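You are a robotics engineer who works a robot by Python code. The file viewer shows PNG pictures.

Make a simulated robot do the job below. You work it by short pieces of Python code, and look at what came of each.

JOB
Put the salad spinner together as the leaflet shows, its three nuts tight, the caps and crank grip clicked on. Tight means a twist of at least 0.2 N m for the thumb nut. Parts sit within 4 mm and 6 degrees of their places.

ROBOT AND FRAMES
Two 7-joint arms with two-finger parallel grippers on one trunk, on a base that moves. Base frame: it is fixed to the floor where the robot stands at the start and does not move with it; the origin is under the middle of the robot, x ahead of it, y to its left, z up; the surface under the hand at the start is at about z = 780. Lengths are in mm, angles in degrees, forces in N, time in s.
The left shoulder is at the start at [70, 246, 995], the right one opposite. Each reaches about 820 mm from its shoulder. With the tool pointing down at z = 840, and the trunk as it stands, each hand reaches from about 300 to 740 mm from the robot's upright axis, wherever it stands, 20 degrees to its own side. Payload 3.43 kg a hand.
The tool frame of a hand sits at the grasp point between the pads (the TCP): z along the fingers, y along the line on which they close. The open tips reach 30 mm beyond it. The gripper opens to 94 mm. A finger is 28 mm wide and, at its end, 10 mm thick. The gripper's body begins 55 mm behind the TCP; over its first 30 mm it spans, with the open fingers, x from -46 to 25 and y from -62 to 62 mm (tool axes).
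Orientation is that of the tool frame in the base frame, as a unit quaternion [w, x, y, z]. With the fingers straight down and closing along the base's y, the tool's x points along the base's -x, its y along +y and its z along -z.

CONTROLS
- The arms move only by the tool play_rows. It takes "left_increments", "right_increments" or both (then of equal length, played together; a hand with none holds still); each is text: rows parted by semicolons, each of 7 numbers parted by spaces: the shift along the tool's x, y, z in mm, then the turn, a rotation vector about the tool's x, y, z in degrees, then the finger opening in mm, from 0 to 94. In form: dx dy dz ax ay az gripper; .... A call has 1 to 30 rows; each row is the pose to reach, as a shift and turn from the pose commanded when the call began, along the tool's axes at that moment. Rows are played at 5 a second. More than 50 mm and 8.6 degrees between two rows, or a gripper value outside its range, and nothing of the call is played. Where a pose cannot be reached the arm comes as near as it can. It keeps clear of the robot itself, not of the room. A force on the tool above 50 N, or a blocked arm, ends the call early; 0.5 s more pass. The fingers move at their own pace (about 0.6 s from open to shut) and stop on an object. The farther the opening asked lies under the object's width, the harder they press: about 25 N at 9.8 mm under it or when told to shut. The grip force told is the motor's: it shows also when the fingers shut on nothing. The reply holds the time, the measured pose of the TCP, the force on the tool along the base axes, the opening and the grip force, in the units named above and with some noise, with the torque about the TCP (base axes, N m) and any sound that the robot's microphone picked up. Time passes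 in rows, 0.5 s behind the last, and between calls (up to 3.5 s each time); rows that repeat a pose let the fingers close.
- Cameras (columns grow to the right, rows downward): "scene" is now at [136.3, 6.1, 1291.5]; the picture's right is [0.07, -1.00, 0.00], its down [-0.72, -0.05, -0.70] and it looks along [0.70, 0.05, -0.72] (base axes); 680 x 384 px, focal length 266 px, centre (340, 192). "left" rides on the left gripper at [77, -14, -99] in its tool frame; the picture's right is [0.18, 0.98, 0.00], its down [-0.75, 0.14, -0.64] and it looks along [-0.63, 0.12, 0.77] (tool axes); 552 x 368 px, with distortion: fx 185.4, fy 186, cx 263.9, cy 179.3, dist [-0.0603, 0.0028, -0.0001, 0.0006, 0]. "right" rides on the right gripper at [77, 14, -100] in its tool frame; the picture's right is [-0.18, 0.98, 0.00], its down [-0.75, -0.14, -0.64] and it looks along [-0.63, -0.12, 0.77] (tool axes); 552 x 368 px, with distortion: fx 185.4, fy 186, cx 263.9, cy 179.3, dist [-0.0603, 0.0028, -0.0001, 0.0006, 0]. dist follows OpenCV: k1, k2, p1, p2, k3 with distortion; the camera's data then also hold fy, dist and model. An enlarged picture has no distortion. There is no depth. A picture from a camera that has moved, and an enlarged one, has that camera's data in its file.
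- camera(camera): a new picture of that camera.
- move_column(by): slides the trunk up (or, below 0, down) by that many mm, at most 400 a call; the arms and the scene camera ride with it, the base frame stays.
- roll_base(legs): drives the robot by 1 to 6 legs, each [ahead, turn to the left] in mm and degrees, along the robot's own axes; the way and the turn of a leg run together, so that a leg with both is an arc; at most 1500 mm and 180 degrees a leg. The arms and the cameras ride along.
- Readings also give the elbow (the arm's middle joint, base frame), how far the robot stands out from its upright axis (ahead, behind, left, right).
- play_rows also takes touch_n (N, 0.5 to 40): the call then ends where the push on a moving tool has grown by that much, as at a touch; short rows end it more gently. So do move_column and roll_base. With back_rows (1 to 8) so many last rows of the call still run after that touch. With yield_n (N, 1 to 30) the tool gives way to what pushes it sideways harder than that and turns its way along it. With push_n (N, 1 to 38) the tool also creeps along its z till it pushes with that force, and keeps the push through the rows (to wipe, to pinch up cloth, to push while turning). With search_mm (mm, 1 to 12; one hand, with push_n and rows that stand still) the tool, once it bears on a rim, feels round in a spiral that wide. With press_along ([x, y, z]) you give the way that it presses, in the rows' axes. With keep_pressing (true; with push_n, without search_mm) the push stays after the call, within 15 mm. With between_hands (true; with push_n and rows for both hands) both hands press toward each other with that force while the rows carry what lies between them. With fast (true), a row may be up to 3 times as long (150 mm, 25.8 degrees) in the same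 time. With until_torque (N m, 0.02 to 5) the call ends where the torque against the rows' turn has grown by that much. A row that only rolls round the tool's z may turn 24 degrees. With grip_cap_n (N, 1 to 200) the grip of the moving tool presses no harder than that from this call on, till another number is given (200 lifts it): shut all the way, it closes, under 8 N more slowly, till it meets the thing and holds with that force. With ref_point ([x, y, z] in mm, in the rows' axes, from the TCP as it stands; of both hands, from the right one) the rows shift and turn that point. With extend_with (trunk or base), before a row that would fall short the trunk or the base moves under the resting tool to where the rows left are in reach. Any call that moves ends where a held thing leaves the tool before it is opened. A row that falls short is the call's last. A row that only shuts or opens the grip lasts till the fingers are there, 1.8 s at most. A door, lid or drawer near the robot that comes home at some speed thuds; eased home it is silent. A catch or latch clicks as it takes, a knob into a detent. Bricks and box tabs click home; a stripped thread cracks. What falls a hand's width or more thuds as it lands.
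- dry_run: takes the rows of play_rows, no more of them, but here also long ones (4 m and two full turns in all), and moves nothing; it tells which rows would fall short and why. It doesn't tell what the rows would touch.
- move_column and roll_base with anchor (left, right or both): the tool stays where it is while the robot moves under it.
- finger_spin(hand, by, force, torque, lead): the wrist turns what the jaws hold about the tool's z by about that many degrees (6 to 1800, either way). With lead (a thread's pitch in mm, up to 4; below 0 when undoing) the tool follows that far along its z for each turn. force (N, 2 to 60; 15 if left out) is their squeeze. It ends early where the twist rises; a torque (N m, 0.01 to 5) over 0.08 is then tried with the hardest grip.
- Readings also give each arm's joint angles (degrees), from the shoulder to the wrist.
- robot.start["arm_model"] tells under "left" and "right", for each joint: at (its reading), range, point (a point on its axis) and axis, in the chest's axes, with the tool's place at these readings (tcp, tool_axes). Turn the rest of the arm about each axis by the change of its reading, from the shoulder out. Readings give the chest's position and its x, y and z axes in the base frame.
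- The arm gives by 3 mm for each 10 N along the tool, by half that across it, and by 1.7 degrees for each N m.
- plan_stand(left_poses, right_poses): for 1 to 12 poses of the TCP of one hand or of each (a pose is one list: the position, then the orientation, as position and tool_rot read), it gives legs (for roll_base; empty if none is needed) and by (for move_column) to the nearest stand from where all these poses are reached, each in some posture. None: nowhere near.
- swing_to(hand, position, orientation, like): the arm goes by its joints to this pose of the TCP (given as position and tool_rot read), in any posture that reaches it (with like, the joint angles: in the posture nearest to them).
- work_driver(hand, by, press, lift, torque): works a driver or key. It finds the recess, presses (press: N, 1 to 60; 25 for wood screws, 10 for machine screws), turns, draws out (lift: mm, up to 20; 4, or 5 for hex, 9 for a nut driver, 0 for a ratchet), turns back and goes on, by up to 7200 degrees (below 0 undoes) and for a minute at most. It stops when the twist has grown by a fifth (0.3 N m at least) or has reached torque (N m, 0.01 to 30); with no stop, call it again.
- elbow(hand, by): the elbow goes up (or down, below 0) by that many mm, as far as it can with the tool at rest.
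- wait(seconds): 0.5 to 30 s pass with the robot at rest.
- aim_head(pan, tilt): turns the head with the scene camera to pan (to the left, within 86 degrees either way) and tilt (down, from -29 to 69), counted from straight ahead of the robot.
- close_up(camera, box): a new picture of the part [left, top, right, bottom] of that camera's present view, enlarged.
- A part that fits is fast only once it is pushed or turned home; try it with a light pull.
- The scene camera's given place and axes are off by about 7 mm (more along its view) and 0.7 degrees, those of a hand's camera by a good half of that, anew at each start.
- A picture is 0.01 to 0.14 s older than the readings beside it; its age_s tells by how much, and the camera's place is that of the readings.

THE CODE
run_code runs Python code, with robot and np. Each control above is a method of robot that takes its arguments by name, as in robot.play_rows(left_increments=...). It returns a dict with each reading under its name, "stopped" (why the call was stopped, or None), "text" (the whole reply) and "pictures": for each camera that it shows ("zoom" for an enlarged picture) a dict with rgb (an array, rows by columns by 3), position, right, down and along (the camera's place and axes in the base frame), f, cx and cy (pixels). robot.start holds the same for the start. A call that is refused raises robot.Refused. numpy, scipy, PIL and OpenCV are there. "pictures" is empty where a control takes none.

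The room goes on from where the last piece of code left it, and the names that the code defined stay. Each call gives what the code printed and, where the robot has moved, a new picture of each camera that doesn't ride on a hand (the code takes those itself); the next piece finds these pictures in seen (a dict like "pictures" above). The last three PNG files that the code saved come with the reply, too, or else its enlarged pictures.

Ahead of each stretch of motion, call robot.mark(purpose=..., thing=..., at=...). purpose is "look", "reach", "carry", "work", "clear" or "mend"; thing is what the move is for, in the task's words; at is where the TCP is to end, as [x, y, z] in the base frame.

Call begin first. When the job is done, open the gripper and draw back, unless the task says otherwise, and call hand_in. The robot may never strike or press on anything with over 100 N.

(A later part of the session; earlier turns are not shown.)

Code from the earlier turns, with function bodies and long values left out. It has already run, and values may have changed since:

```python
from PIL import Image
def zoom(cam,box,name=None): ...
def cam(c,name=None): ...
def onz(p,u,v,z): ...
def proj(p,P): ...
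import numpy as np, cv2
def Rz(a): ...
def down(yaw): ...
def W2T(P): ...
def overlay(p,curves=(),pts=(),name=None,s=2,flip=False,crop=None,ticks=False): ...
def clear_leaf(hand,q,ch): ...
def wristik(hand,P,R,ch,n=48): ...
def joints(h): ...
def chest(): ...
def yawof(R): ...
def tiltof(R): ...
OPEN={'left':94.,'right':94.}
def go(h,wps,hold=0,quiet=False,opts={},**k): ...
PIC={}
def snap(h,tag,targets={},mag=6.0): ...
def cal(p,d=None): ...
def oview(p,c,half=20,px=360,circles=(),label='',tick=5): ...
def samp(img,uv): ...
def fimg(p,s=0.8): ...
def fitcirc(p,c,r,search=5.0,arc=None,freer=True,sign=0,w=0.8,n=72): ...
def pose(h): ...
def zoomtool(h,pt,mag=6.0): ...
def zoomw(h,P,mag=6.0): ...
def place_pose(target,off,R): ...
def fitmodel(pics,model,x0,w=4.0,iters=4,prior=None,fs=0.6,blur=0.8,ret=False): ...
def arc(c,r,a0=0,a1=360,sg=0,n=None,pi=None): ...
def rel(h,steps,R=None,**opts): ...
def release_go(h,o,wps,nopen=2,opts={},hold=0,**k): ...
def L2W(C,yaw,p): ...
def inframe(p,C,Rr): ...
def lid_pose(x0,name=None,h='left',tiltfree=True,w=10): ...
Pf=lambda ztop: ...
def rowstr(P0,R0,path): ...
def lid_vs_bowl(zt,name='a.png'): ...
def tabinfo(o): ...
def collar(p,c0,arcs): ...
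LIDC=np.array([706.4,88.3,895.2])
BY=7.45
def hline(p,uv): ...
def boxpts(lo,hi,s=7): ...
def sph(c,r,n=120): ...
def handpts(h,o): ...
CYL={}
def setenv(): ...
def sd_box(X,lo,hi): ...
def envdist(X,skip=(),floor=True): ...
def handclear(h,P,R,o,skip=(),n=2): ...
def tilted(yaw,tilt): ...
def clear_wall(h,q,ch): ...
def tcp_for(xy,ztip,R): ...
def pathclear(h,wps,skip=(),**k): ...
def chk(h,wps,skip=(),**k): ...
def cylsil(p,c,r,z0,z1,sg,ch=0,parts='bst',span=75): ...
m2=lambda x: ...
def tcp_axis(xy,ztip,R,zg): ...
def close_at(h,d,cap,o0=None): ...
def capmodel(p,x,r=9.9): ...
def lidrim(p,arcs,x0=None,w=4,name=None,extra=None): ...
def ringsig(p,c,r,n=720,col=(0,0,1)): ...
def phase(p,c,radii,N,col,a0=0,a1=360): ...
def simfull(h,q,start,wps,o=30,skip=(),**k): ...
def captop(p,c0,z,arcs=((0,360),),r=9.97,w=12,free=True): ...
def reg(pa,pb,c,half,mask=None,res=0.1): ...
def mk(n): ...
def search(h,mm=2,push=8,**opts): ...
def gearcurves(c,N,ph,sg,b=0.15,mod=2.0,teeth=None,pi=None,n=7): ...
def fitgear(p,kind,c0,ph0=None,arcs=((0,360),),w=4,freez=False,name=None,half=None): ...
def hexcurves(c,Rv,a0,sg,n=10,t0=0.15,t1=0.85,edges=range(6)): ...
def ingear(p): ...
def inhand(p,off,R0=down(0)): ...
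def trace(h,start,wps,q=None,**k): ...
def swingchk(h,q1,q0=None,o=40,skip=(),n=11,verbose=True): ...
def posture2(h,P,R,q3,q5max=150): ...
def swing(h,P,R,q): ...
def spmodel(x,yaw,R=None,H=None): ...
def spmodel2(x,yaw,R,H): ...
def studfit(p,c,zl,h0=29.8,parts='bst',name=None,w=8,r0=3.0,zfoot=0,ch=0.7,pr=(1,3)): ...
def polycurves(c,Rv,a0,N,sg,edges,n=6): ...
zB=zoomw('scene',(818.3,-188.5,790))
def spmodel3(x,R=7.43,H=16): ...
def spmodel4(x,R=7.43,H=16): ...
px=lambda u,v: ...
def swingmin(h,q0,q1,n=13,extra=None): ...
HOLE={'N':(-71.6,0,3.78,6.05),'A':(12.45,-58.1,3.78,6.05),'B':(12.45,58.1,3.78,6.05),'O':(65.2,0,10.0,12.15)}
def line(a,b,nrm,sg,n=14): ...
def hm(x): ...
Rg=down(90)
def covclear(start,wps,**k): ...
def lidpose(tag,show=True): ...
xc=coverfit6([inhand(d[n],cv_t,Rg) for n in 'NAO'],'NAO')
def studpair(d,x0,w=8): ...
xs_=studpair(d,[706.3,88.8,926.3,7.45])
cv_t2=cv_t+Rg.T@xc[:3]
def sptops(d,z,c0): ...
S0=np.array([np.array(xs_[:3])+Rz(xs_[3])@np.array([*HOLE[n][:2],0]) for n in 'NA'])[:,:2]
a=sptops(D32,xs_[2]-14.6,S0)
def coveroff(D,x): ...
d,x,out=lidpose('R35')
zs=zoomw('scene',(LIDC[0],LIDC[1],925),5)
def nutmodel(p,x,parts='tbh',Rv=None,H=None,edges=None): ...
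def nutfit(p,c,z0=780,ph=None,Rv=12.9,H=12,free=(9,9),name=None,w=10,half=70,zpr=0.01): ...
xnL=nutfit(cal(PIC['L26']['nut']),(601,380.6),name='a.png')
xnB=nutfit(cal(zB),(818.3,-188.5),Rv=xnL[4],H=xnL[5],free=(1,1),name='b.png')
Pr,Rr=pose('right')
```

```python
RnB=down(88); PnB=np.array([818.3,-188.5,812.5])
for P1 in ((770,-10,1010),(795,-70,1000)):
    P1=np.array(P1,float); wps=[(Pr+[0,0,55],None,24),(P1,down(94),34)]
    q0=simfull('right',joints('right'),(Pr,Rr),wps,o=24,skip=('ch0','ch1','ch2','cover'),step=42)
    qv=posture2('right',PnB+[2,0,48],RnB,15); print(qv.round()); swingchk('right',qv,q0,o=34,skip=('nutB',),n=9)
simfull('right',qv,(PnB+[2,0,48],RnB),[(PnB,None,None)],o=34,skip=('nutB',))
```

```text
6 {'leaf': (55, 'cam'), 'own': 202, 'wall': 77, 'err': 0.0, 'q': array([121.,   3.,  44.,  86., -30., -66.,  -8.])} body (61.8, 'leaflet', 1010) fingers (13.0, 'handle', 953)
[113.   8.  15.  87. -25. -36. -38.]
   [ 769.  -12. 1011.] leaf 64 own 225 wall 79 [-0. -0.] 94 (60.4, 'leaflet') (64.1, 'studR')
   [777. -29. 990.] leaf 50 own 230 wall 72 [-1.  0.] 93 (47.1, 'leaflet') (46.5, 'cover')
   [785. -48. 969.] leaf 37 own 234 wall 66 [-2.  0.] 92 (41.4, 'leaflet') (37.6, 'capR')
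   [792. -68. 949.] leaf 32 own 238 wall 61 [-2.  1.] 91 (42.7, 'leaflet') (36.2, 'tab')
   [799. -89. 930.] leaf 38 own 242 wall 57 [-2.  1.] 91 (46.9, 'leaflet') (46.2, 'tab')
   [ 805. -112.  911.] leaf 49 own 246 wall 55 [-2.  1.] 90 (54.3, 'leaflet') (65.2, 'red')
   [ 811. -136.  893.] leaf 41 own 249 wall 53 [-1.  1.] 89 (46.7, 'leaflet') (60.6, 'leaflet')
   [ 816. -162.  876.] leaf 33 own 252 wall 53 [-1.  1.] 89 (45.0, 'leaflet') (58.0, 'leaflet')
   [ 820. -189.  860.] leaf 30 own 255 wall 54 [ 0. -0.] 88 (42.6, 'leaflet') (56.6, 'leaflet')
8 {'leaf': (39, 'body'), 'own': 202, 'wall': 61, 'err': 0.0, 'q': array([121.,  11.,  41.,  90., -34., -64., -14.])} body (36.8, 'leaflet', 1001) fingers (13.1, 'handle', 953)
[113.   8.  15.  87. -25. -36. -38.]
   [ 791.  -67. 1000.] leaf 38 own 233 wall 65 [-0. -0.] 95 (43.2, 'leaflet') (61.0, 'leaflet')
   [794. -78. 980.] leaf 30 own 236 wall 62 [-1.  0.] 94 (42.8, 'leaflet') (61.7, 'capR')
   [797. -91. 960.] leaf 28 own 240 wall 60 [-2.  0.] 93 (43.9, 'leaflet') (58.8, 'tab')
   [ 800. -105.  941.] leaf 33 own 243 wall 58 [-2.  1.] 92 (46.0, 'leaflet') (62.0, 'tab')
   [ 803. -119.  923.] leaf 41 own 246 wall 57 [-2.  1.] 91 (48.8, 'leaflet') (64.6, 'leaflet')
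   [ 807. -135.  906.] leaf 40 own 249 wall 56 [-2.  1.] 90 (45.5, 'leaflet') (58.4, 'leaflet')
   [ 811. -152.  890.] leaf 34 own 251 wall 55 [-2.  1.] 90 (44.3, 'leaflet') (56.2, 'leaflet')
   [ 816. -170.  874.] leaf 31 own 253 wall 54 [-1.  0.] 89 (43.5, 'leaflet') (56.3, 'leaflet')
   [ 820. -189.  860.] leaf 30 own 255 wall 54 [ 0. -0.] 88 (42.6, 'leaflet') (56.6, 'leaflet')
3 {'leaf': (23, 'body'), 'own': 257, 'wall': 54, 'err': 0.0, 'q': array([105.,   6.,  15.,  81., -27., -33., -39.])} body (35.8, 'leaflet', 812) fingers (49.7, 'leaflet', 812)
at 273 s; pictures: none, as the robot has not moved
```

```python
P1=np.array([778,-15,1012.]); wps=[(Pr+[0,0,58],None,24),(P1,down(94),36)]
OPEN['right']=24
if chk('right',wps,skip=('ch0','ch1','ch2','cover'),step=40):
    robot.mark(purpose='clear',thing='cover',at=[float(v) for v in P1])
    r=release_go('right',24,wps,nopen=2,step=40)
    d=snap('right','R36'); d['red']=zoomw('right',(829,-68,800),5)
    sm=swingmin('right',joints('right'),qv); print(sm)
    if r['stopped'] is None and sm['leaf']>25:
        robot.mark(purpose='reach',thing='thumb nut behind the leaflet',at=[float(v) for v in PnB])
        swing('right',PnB+[2,0,48],RnB,qv)
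        d=snap('right','R37'); d['nut']=zoomw('right',(818.3,-188.5,788),6); d['red']=zoomw('right',(829,-68,800),5)
        xnB=nutfit(cal(d['nut']),(818.3,-188.5),Rv=12.45,H=12,free=(.3,.3),name='a.png'); print(pose('right')[0])
    zs=zoomw('scene',(LIDC[0],LIDC[1],915),5.5); PIC['S17']={'lid':zs}; Image.fromarray(zs['rgb']).resize((1360,768),Image.BICUBIC).save('b.png')
    b=cam('scene'); z_=zoom('scene',[360,195,473,259]); Image.fromarray(z_['rgb']).resize((1360,768),Image.BICUBIC).save('c.png')
else: OPEN['right']=0
```

```text
(7, {'leaf': (59, 'cam'), 'own': 201, 'wall': 70, 'err': 0.0, 'q': array([120.,   4.,  44.,  85., -30., -67.,  -9.])}, 'every row is in reach') ('body', (61.6, 'leaflet', 6), 'fingers', (16.2, 'handle', 0))
t=275.2 right P=[ 775.2  -15.3 1013.6] yaw=94.3 tilt=[-0.01  0.32] open=36.4 grip=0.0 F=[-0.8, 0.6, -0.4] T=[0.03, -0.01, -0.01] q=[120.9, 4.2, 44.0, 85.6, -30.1, -66.1, -9.6] chestz=1241.3 stopped=None
   >> right joints allow a turn about the tool's z of: [130.0, -190.0]
   >> stops so far: 1
   leaflet clearance (68, 'body')
{'leaf': 30, 'wall': 52, 'own': 227, 'tilt': 2, 'zmin': 861, 'ex': 999}
t=276.7 right P=[ 820.  -189.3  860.5] yaw=88.3 tilt=[0.   0.16] open=36.4 grip=0.1 F=[0.1, -0.3, -0.3] T=[0.0, 0.02, -0.01] q=[112.5, 7.7, 14.9, 87.1, -24.8, -35.5, -38.7] chestz=1242.0 stopped=None
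   >> stops so far: 1
   wall 54 leaf (29, 'body')
  fit [ 819.13 -188.1   780.     21.33   12.52   11.89] sd [0.05 0.09 0.01 0.94 0.08 0.34] rms px 0.17 ok 56/56
[ 820.6  -187.71  860.2 ]
at 277 s; pictures: scene, a.png, b.png, c.png
```

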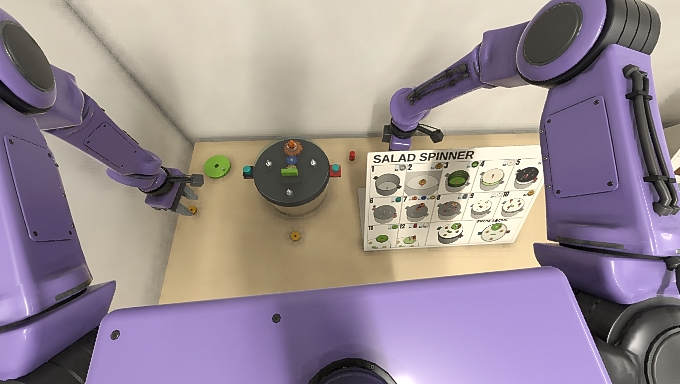

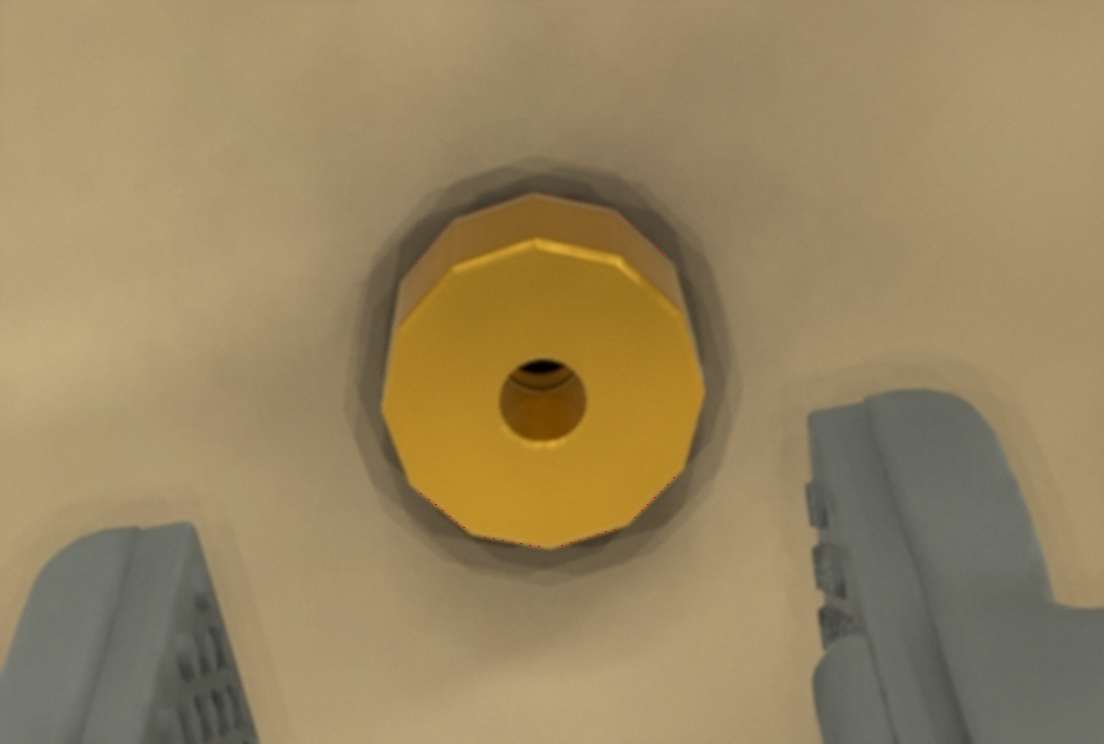

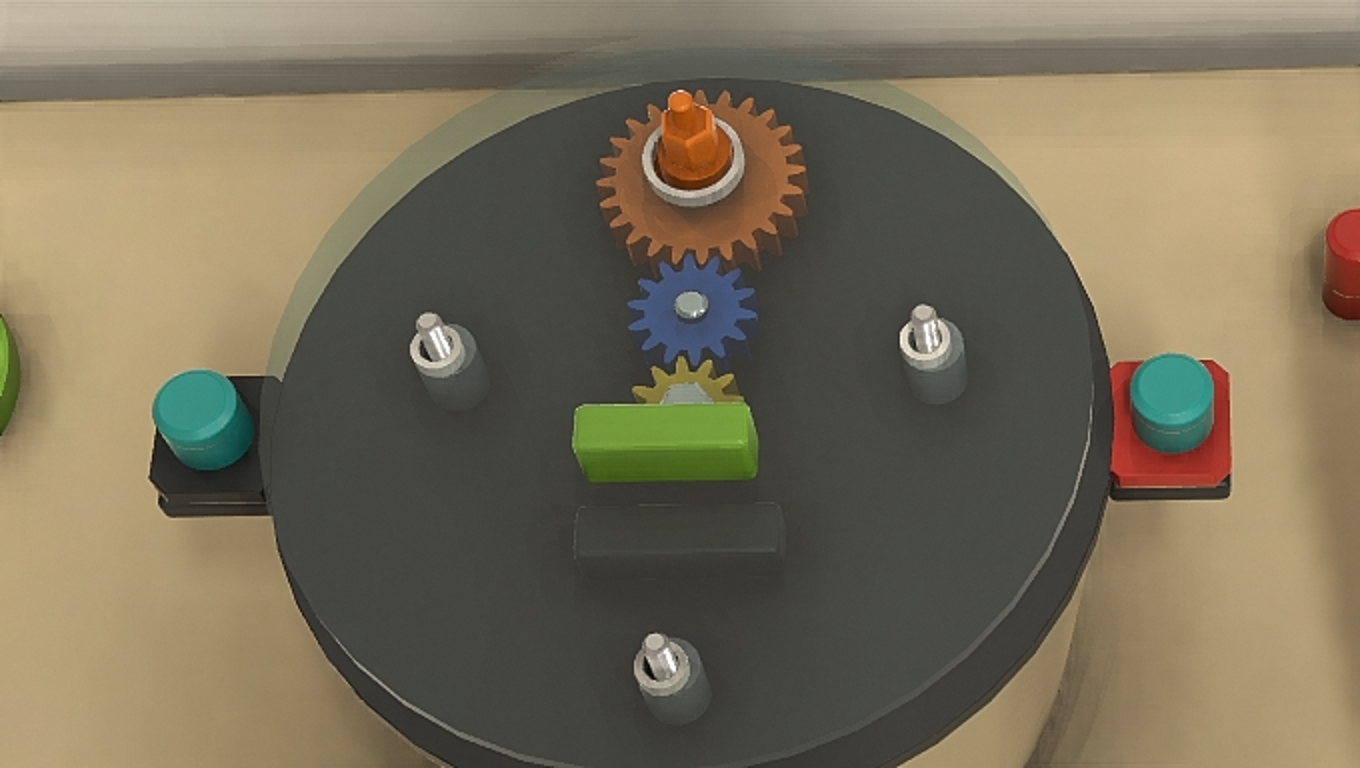

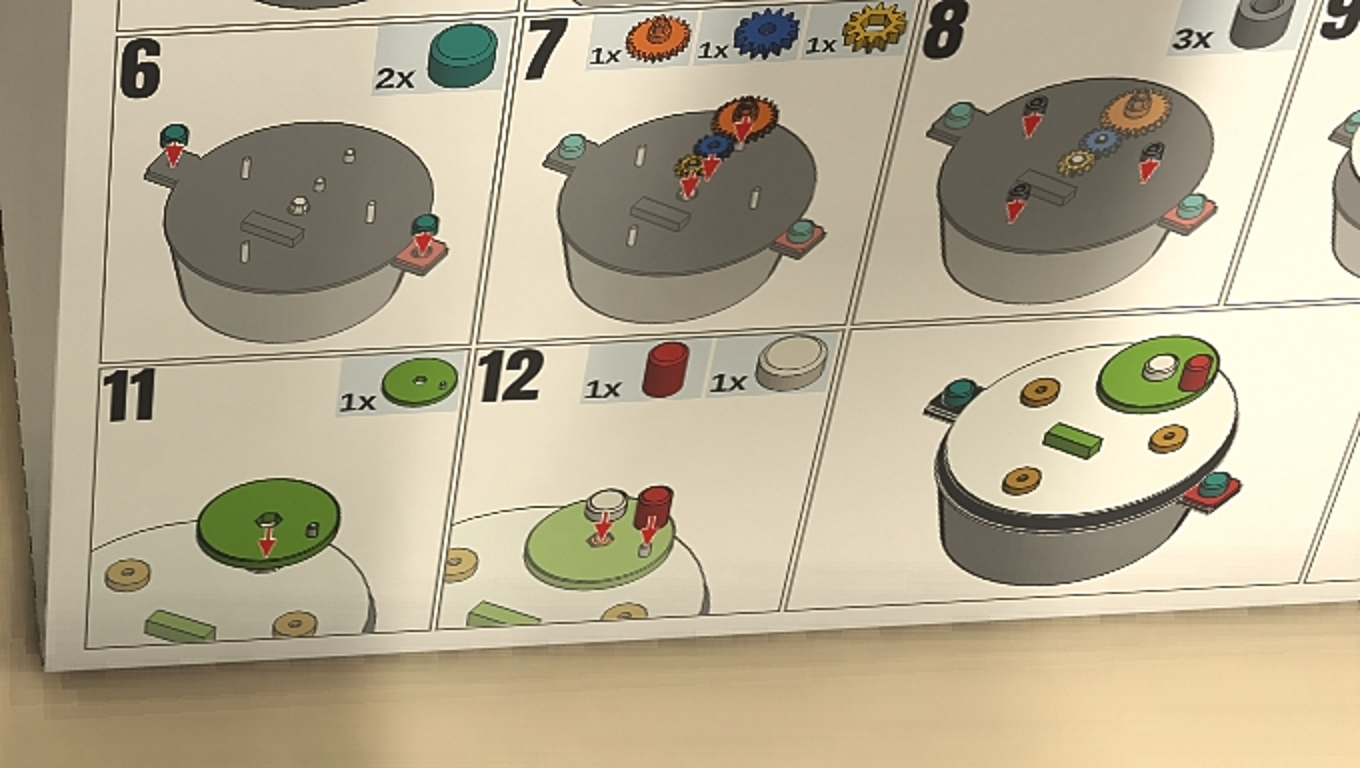

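```python
d=snap('left','L27'); d['nut']=zoomw('left',(601,380.6,788),6); g=cal(d['nut'])
def nutfit2(p,c,ph,z0=780,Rv=12.5,H=12,w=8,name=None,zpr=0.01,half=70,near=True):
    a=np.degrees(np.arctan2(p['position'][1]-c[1],p['position'][0]-c[0]))
    nr=[k for k in range(12) if abs((ph+30*k+15-a+180)%360-180)<half]; far=[k for k in range(12) if abs((ph+30*k+15-a)%360-180)<half]
    sg=(-1,-0.2,1)
    def m(x):
        out=polycurves((x[0],x[1],x[2]+H-0.5),Rv,x[3],12,sg,far,n=7)+[arc((x[0],x[1],x[2]+H-0.4),3.3,a-60,a+60,1)]
        if near: out+=polycurves((x[0],x[1],x[2]+0.3),Rv,x[3],12,sg,nr,n=7)
        return out
    x=fitmodel(p,m,[c[0],c[1],z0,ph],w=w,iters=5,prior=[99,99,zpr,99])
    if name: overlay(p,[np.concatenate([v[0] for v in m(x)])],name=name,s=2)
    return x
xnL=nutfit2(g,(600.8,381.3),14.7,name='a.png')
b=cal(d['base']); print([W2T(onz(b,u/2,v/2,780)).round() for u,v in ((120,334),(500,346),(1020,366))])
Pl,Rl=pose('left'); print(Pl)
RnL=down(xnL[3]+75); PnL=np.array([xnL[0],xnL[1],813.3])+RnL@np.array([0,0.2,0])
wps=[(PnL+[0,0,22],RnL,34),(PnL,RnL,34)]
if chk('left',wps,skip=('nutL',),step=14):
    robot.mark(purpose='reach',thing='thumb nut by the side wall',at=[float(v) for v in PnL])
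    r=go('left',wps,hold=1,step=14,opts=dict(touch_n=8)); print(clear_wall('left',joints('left'),chest()))
    zq=zoomw('left',(601,381,788),5); xn=nutfit2(cal(zq),xnL[:2],xnL[3],w=14,name='b.png')
    Pl,Rl=pose('left'); t=Rl.T@(xn[:3]-Pl); print(Pl,t,yawof(Rl)-xn[3]-75,tiltof(Rl))
```

```text
fit [601.36 379.95 780.    14.95] sd [0.05 0.04 0.01 1.47] rms px 0.53 ok 72/99
[array([893., 328., 780.]), array([659., 328., 780.]), array([303., 329., 780.])]
[601.54 364.04 856.78]
(6, {'leaf': (358, 'cam'), 'own': 252, 'wall': 10, 'err': 0.0, 'q': array([111.,  13., -16.,  98.,  43., -19.,  28.])}, 'every row is in reach') ('body', (17.1, 'leftwall', 3), 'fingers', (51.4, 'leftwall', 3))
t=279.2 left P=[601.  380.  814.3] yaw=90.2 tilt=[-0.08  0.08] open=36.0 grip=0.1 F=[-0.9, -0.8, -1.1] T=[-0.01, 0.01, 0.01] q=[111.5, 13.0, -15.8, 98.3, 42.6, -18.9, 28.7] chestz=1242.0 stopped=None
   >> left joints allow a turn about the tool's z of: [290.0, -160.0]
   >> stops so far: 1
   leaflet clearance (373, 'cam')
9
  fit [599.94 381.83 780.    14.82] sd [0.04 0.04 0.01 1.14] rms px 0.86 ok 75/99
[600.25 381.27 813.39] [-0.54  0.21 33.39] 0.1646281743032887 [-0.16  0.04]
at 279 s; pictures: scene, a.png, b.png
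```

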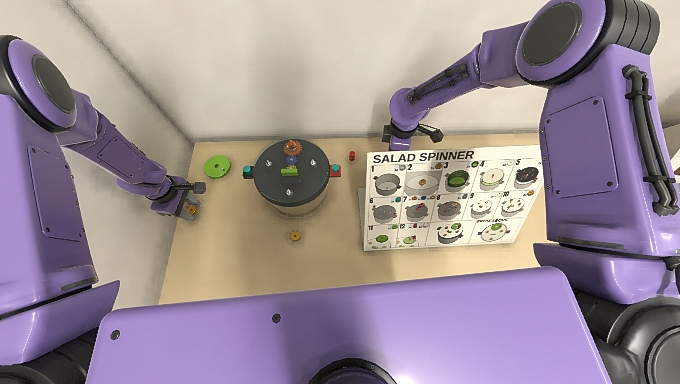

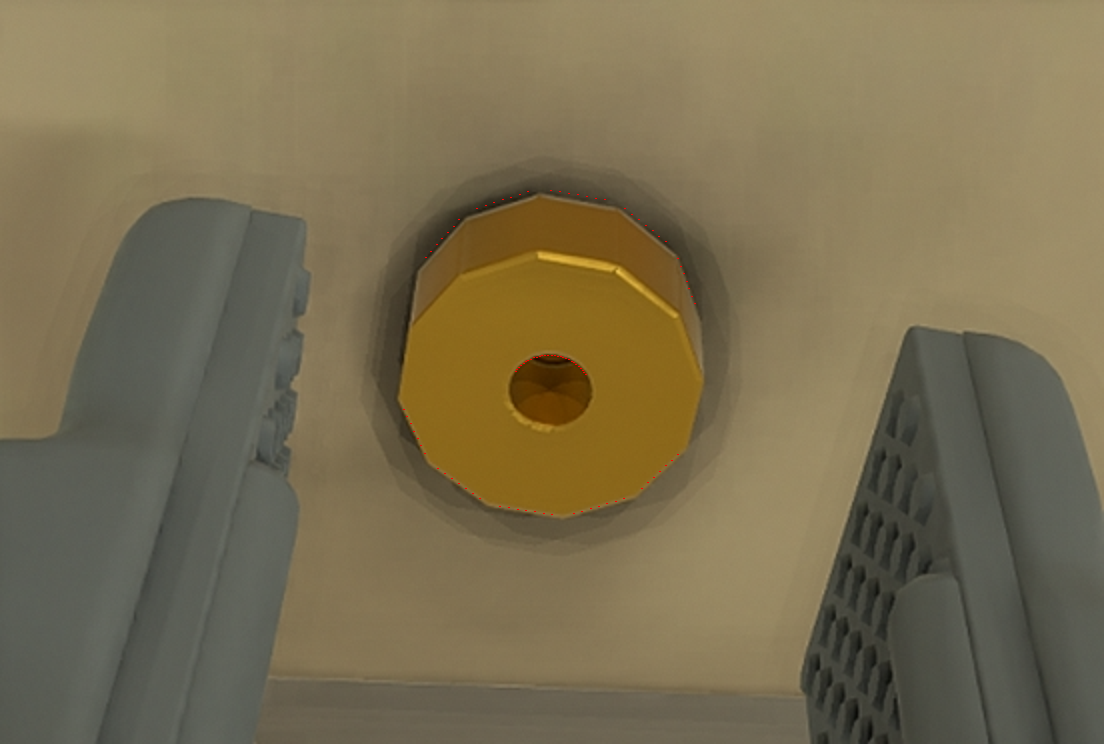

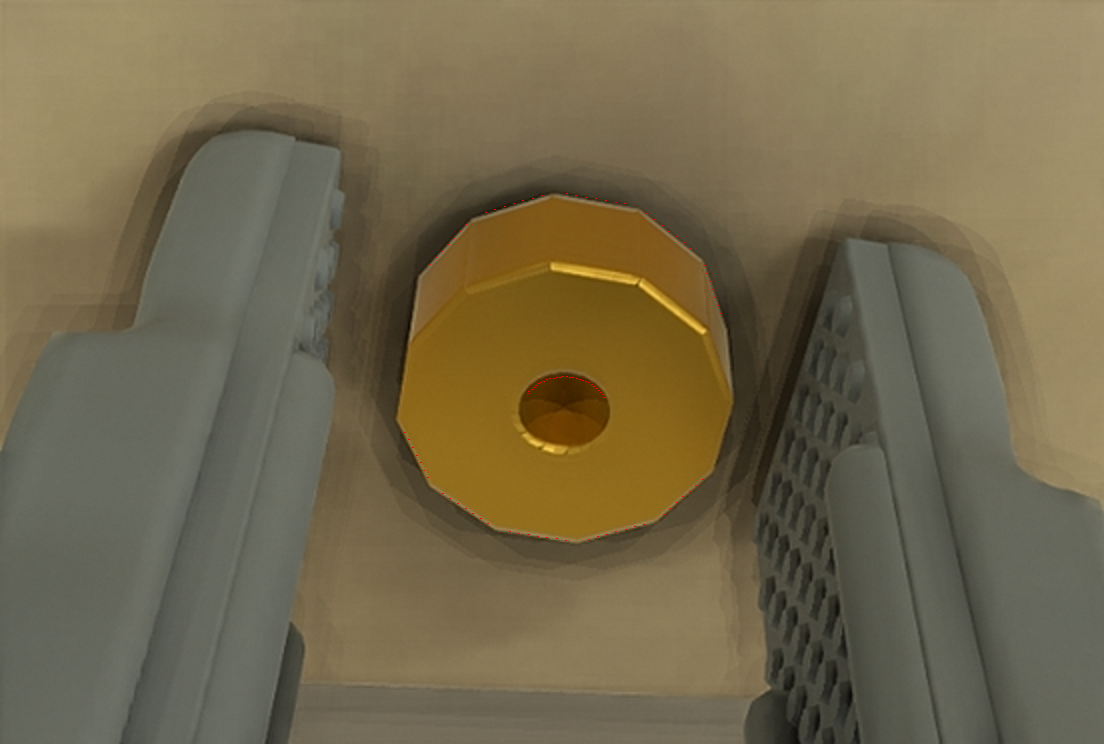

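```python
close_at('left',Rl@np.array([-0.4,0.4,0]),12)
def nutfit2(p,c,ph,z0=780,Rv=12.5,H=12,w=8,name=None,zpr=0.01,half=70,near=True,farhalf=None):
    a=np.degrees(np.arctan2(p['position'][1]-c[1],p['position'][0]-c[0])); farhalf=farhalf or half
    nr=[k for k in range(12) if abs((ph+30*k+15-a+180)%360-180)<half]; far=[k for k in range(12) if abs((ph+30*k+15-a)%360-180)<farhalf]
    def m(x):
        out=polycurves((x[0],x[1],x[2]+H-0.5),Rv,x[3],12,0,far,n=7)
        if near: out+=polycurves((x[0],x[1],x[2]+0.3),Rv,x[3],12,0,nr,n=7)
        return out
    x=fitmodel(p,m,[c[0],c[1],z0,ph],w=w,iters=5,prior=[99,99,zpr,99])
    if name: overlay(p,[np.concatenate([v[0] for v in m(x)])],name=name,s=2)
    return x
nt=np.array([0,-0.2,33.6])
zq=zoomtool('left',(0,0,27),5); xi=nutfit2(inhand(zq,nt),(0,0),15,z0=0,name='a.png',half=50); nt=nt+down(0).T@xi[:3]; print(nt)
Pl,Rl=pose('left'); studL=L2W(LIDC,BY,(12.45,58.1,31))
Rpn=down(90); Ppn=place_pose(studL+[0,0,30],nt,Rpn)
wps=[(Pl+[0,-3,25],None,None),((610,335,900),None,None),((650,240,1000),None,None),(Ppn+[-5,8,10],Rpn,None),(Ppn,Rpn,None)]
chk('left',wps,skip=('nutL',),step=36); trace('left',(Pl,Rl),wps+[(Ppn+[0,0,-40],None,None)],step=36)
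```

```text
t=280.9 left P=[600.6 380.4 814.2] yaw=90.2 tilt=[-0.16 -0.  ] open=23.5 grip=12.1 F=[-0.1, -0.2, -0.4] T=[0.01, -0.02, 0.03] q=[111.5, 13.0, -15.8, 98.3, 42.6, -19.0, 28.7] chestz=1242.0 stopped=None
   >> left_mean force: [0.19, -0.14, -0.04]
   >> right_mean force: [-0.02, -0.05, 0.13]
   >> left joints allow a turn about the tool's z of: [290.0, -160.0]
   >> stops so far: 1
  fit [ 1.07  0.41  0.   14.83] sd [0.04 0.09 0.01 1.34] rms px 0.35 ok 42/42
[-1.07  0.21 33.6 ]
(12, {'leaf': (139, 'cam'), 'own': 161, 'wall': 10, 'err': 0.0, 'q': array([141., -22.,   1., 105.,  39., -43.,  82.])}, 'every row is in reach') ('body', (16.4, 'leftwall', 0), 'fingers', (34.3, 'studL', 11))
    [600. 380. 829.] [114.  12. -17. 100.  43. -20.  29.] 262 (372, 'cam') 10 0.0
    [603. 367. 855.] [119.   9. -18. 105.  43. -21.  31.] 251 (357, 'cam') 24 0.0
    [607. 347. 883.] [124.   4. -18. 109.  44. -23.  34.] 235 (337, 'cam') 44 0.0
    [614. 326. 909.] [129.  -1. -17. 113.  45. -25.  38.] 217 (314, 'cam') 66 0.0
    [623. 303. 933.] [133.  -6. -16. 115.  46. -29.  43.] 200 (291, 'cam') 89 0.0
    [633. 280. 957.] [137. -10. -14. 116.  47. -33.  48.] 183 (267, 'cam') 113 0.0
    [643. 257. 980.] [141. -15. -12. 117.  48. -37.  53.] 169 (245, 'cam') 138 0.0
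    [658. 230. 995.] [144. -19. -10. 116.  49. -41.  59.] 161 (220, 'cam') 153 0.0
    [ 676.  201. 1000.] [144. -19.  -5. 113.  43. -41.  69.] 162 (192, 'cam') 140 0.0
    [695. 172. 999.] [143. -19.  -0. 109.  38. -42.  78.] 167 (164, 'cam') 125 0.0
    [711. 148. 988.] [141. -22.   1. 105.  39. -43.  82.] 173 (139, 'cam') 113 0.0
    [711. 146. 962.] [136. -22.   1. 103.  39. -39.  80.] 181 (132, 'cam') 112 0.0
    [711. 146. 950.] [134. -22.   0. 103.  39. -38.  80.] 185 (131, 'cam') 112 0.0
at 281 s; pictures: scene, a.png
```

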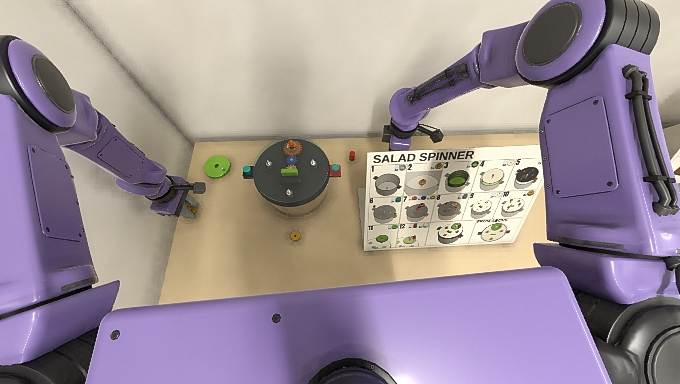

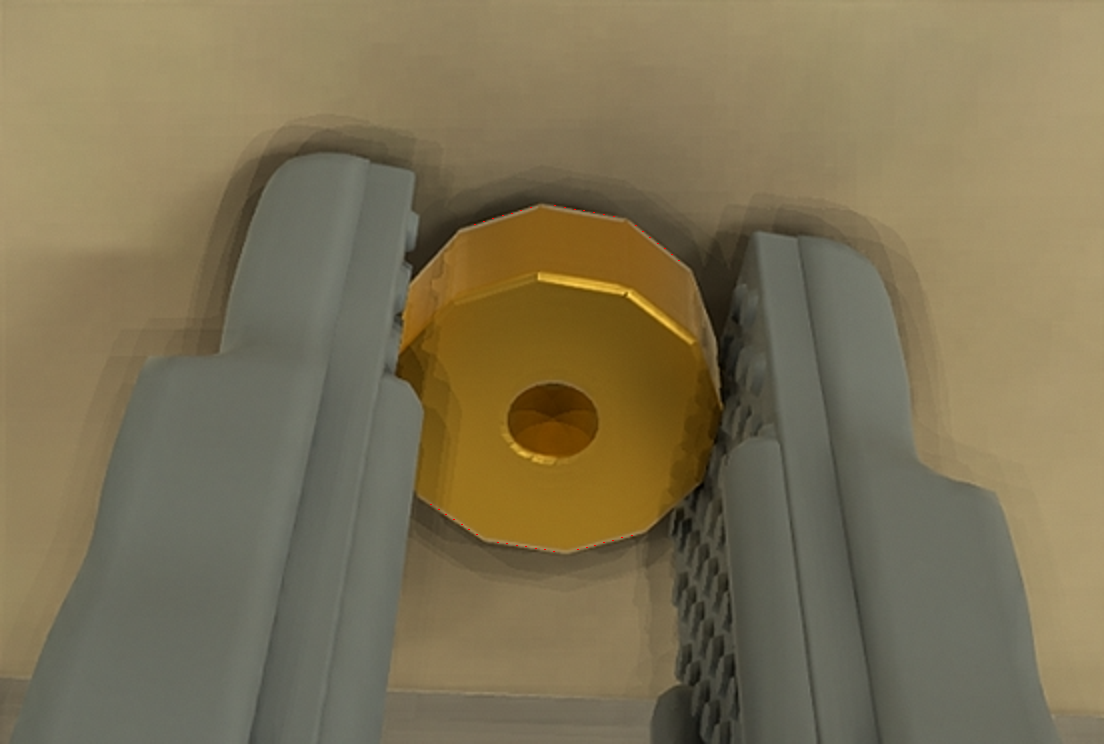

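```python
wps=[(Pl+[0,-3,25],None,None),((615,320,940),None,None)]
q0=simfull('left',joints('left'),(Pl,Rl),wps,o=24,skip=('nutL',),step=36)
Ppn=place_pose(studL+[0,0,32],nt,Rpn)
qv=posture2('left',Ppn,Rpn,13); print(qv.round()); swingchk('left',qv,q0,o=24,n=11)
```

```text
6 {'leaf': (309, 'cam'), 'own': 202, 'wall': 10, 'err': 0.0, 'q': array([134.,  -3., -18., 116.,  45., -29.,  41.])} body (15.9, 'leftwall', 818) fingers (50.8, 'leftwall', 818)
[139.  -3.  13. 105.  -1. -40. 110.]
   [611. 320. 939.] leaf 310 own 202 wall 70 [-0. -0.] 91 (77.1, 'leftwall') (98.9, 'tab')
   [623. 301. 940.] leaf 291 own 201 wall 87 [-1. -1.] 91 (94.0, 'leftwall') (76.6, 'tab')
   [634. 282. 942.] leaf 273 own 200 wall 104 [-1. -2.] 90 (96.6, 'capL') (56.0, 'tab')
   [644. 264. 946.] leaf 254 own 199 wall 123 [-2. -3.] 90 (92.3, 'capL') (38.2, 'tab')
   [654. 246. 950.] leaf 236 own 197 wall 141 [-2. -3.] 90 (92.9, 'capL') (22.1, 'capL')
   [663. 228. 955.] leaf 218 own 196 wall 144 [-3. -3.] 90 (94.1, 'cover') (13.0, 'capL')
   [673. 211. 960.] leaf 200 own 195 wall 137 [-3. -3.] 90 (96.4, 'studL') (16.3, 'cover')
   [683. 195. 967.] leaf 183 own 193 wall 130 [-2. -2.] 90 (97.8, 'studL') (20.5, 'cover')
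   [692. 178. 974.] leaf 168 own 192 wall 124 [-2. -2.] 90 (103.4, 'studL') (22.6, 'studL')
   [702. 162. 983.] leaf 153 own 191 wall 118 [-1. -1.] 90 (105.4, 'orPin') (27.0, 'studL')
   [711. 146. 992.] leaf 139 own 189 wall 112 [0. 0.] 90 (109.1, 'orPin') (37.3, 'studL')
at 281 s; pictures: none, as the robot has not moved
```

```python
wps=[(Pl+[0,-3,25],None,None),((620,318,972),None,None)]
if chk('left',wps,skip=('nutL',),step=36):
    robot.mark(purpose='carry',thing='thumb nut',at=[float(v) for v in Ppn+[0,0,-36]])
    r=go('left',wps,step=36)
    swingchk('left',qv,o=24,n=6)
    if r['stopped'] is None:
        swing('left',Ppn,Rpn,qv)
        d=snap('left','L28'); x=lidrim(cal(d['base']),[(-178,-130,1),(-45,45,1),(130,178,1)],name='a.png')
        d['st']=zoomw('left',studL+[0,0,8],5); Image.fromarray(d['st']['rgb']).resize((1104,736),Image.BICUBIC).save('b.png')
        Pl,Rl=pose('left'); print(Pl+Rl@nt,yawof(Rl),tiltof(Rl))
        zs=zoomw('scene',studL); d['sc']=zs; Image.fromarray(zs['rgb']).resize((1360,768),Image.BICUBIC).save('c.png')
```

```text
(7, {'leaf': (307, 'cam'), 'own': 189, 'wall': 10, 'err': 0.0, 'q': array([139.,  -6., -19., 117.,  45., -35.,  44.])}, 'every row is in reach') ('body', (16.2, 'leftwall', 0), 'fingers', (52.6, 'leftwall', 0))
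t=282.7 left P=[620.7 315.3 972.5] yaw=90.2 tilt=[-0.16 -0.  ] open=23.5 grip=11.8 F=[-0.1, 0.1, -1.3] T=[-0.01, 0.03, -0.02] q=[139.2, -6.1, -18.5, 117.0, 43.8, -34.2, 45.3] chestz=1242.0 stopped=None
   >> left joints allow a turn about the tool's z of: [310.0, -80.0]
   >> stops so far: 1
   leaflet clearance (305, 'cam')
   [620. 316. 973.] leaf 305 own 188 wall 76 [-0.  0.] 90 (83.6, 'leftwall') (102.1, 'tab')
   [637. 281. 970.] leaf 270 own 189 wall 110 [-2. -1.] 90 (117.0, 'leftwall') (66.1, 'capL')
   [655. 247. 970.] leaf 235 own 189 wall 145 [-3. -2.] 89 (111.8, 'capL') (35.1, 'capL')
   [673. 213. 973.] leaf 201 own 190 wall 136 [-3. -1.] 89 (107.7, 'studL') (28.8, 'cover')
   [692. 180. 981.] leaf 168 own 189 wall 124 [-2. -1.] 89 (109.2, 'studL') (28.7, 'studL')
   [711. 146. 992.] leaf 139 own 189 wall 113 [0. 0.] 90 (109.2, 'orPin') (37.4, 'studL')
t=284.5 left P=[712.  146.2 992.1] yaw=90.0 tilt=[ 0.   -0.16] open=23.5 grip=12.2 F=[-0.5, -0.5, 0.5] T=[-0.03, 0.01, 0.0] q=[139.3, -4.4, 12.2, 104.9, 2.5, -40.3, 107.5] chestz=1240.9 stopped=None
   >> stops so far: 1
   wall 112 leaf (140, 'cam')
  fit [708.41  87.76 893.87] sd [0.16 0.39 0.25] rms px 0.12 ok 69/93
[713.32 147.36 957.9 ] 89.94661908181605 [ 0.02 -0.14]
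at 284 s; pictures: scene, a.png, b.png, c.png
```

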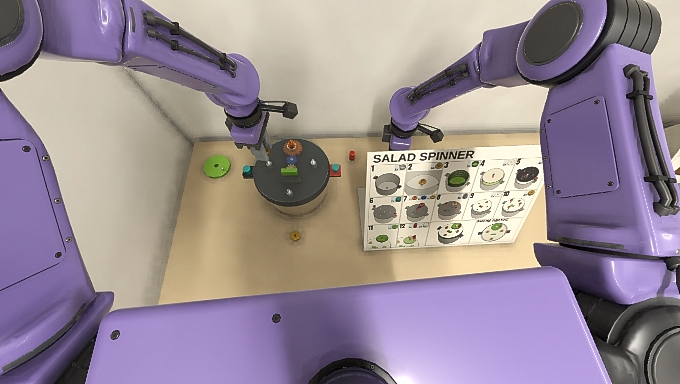

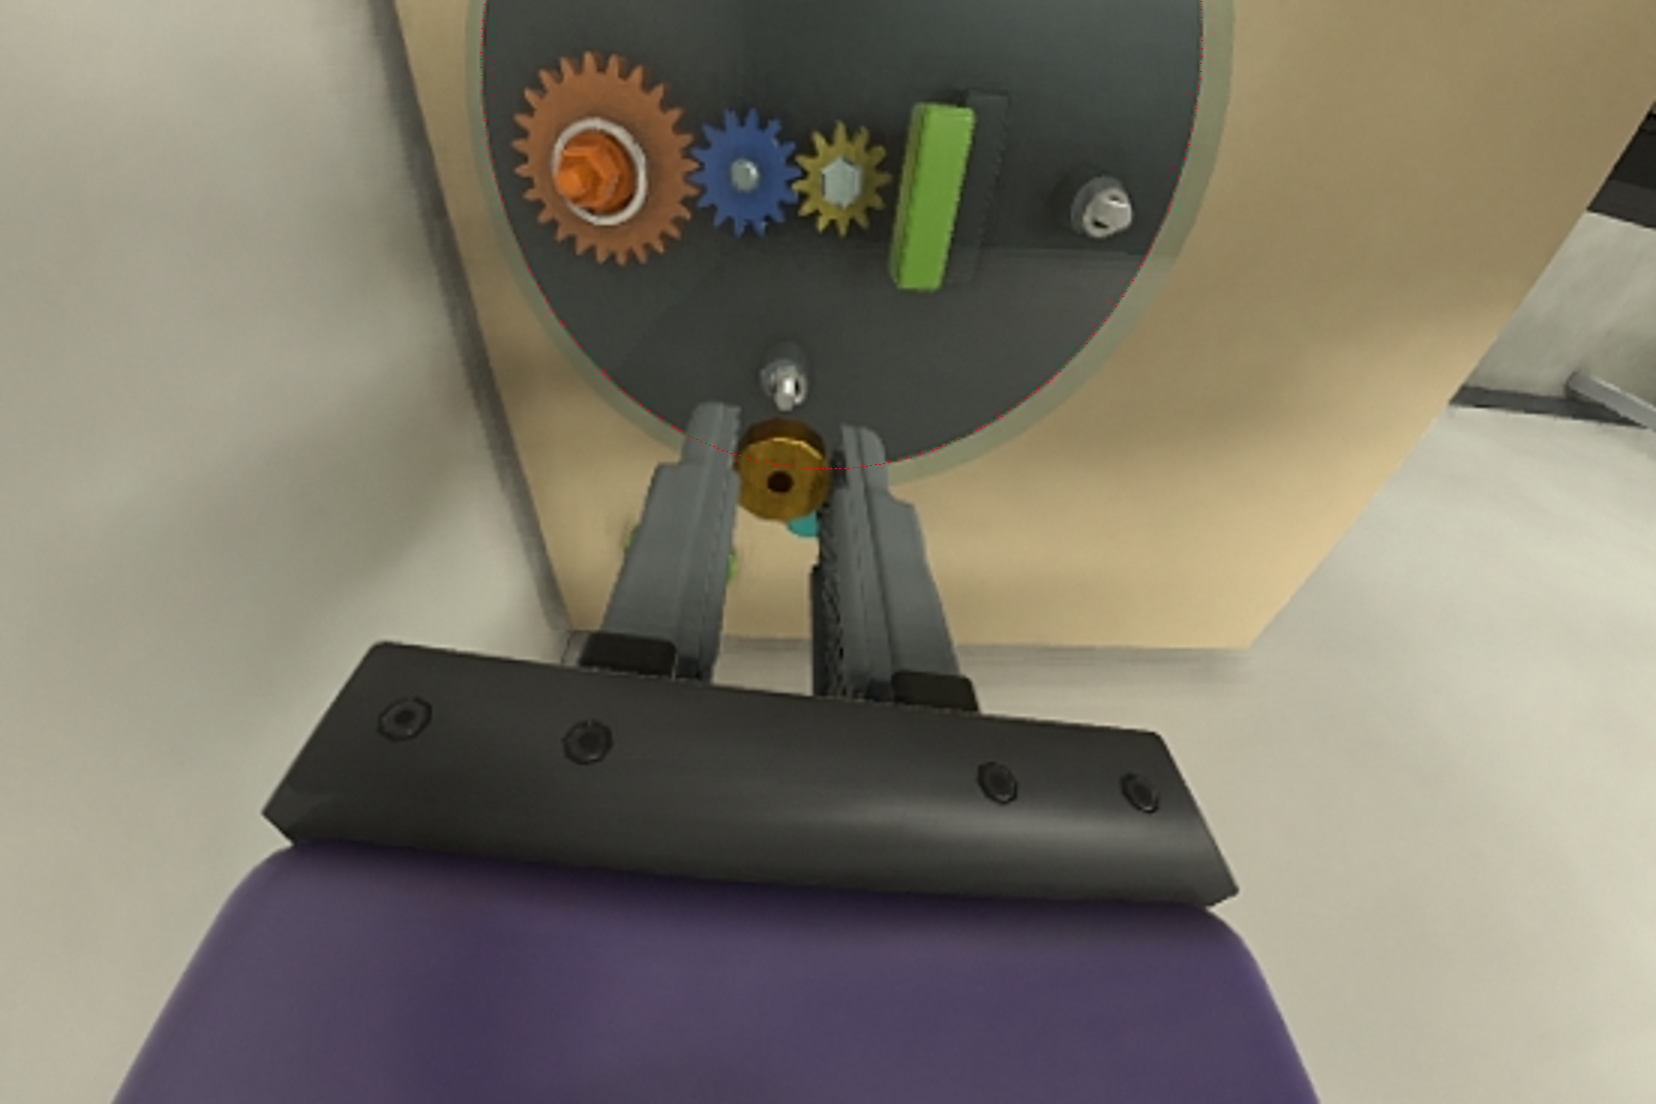

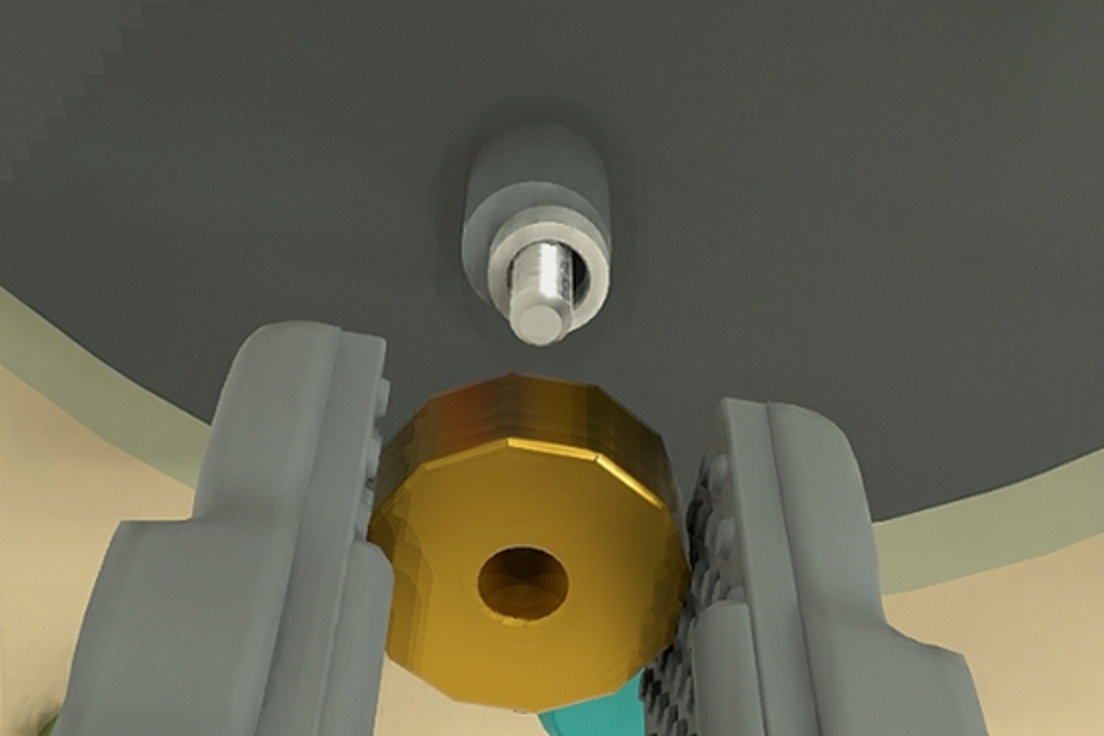

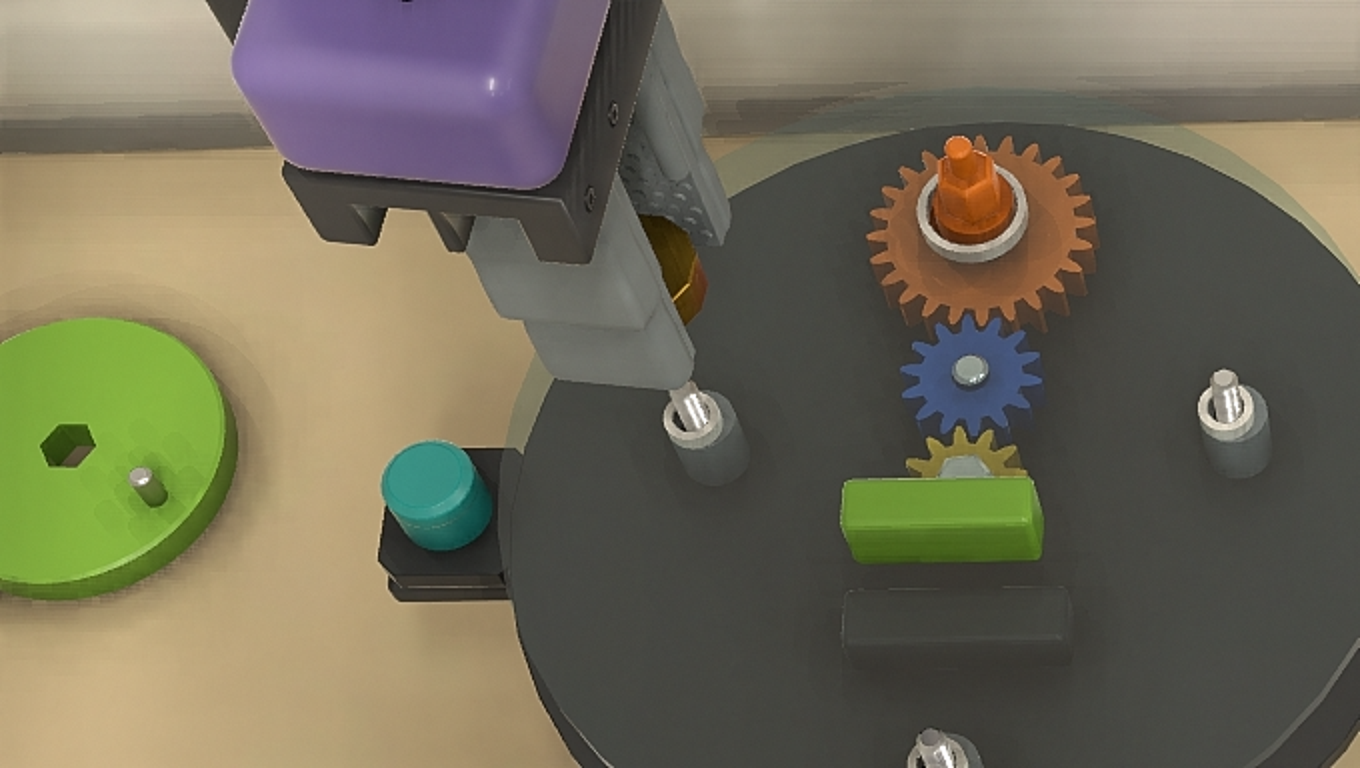

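```python
def tipfit(p,c,w=8):
    a=np.degrees(np.arctan2(p['position'][1]-c[1],p['position'][0]-c[0]))
    return lambda c,pi:[arc(np.array(c)-[0,0,1.2],3.0,a+105,a+255,-1,n=24,pi=pi)]
def studs(h,d,x0,names,w=8,show='a.png',pr=None):
    pics=[]; fs=[]
    for n in names:
        c=np.array(x0[:3])+Rz(x0[3])@np.array([*HOLE[n][:2],0])
        if 's'+n not in d: d['s'+n]=zoomw(h,c,6)
        pics.append(cal(d['s'+n])); fs.append(tipfit(pics[-1],c))
    m=lambda x:sum([fs[i](np.array(x[:3])+Rz(x[3])@np.array([*HOLE[n][:2],0]),i) for i,n in enumerate(names)],[])
    x=fitmodel(pics,m,x0,w=w,iters=6,prior=pr)
    if show:
        ims=[]
        for i,n in enumerate(names):
            c=np.array(x[:3])+Rz(x[3])@np.array([*HOLE[n][:2],0]); ims.append(oview(pics[i],c,8,400,circles=[(c[0],c[1],2.0)],label=n))
        Image.fromarray(np.hstack(ims)).save(show)
    return x
xsL=studs('left',d,[x[0]-0.5,x[1]+0.3,x[2]+32,7.5],'BN',w=10)
SL=np.array(xsL[:3])+Rz(xsL[3])@np.array([*HOLE['B'][:2],0]); print(SL, 'flat',fitcirc(cal(d['sB']),SL,2.0,search=0.6,sign=0,freer=True), xsL[:3]-x)
d['nut']=zoomtool('left',(0,0,27),5); xi=nutfit2(inhand(d['nut'],nt),(0,0),15,z0=0,name='b.png',half=50)
d['pO']=zoomw('left',L2W(x,BY,(55,0,20)),3.5); Image.fromarray(d['pO']['rgb']).resize((1104,736),Image.BICUBIC).save('c.png')
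```

```text
fit [707.61  87.83 925.31   7.32] sd [0.06 0.06 0.11 0.05] rms px 0.31 ok 46/48
[712.55 147.04 925.31] flat (array([712.91, 147.27, 925.31]), np.float64(2.249306265261629), 0.12117963176262847, 0.7222222222222222) [-0.8   0.07 31.44]
  fit [ 0.06  0.17 -0.   14.9 ] sd [0.05 0.09 0.01 1.43] rms px 0.69 ok 41/42
at 284 s; pictures: a.png, b.png, c.png
```

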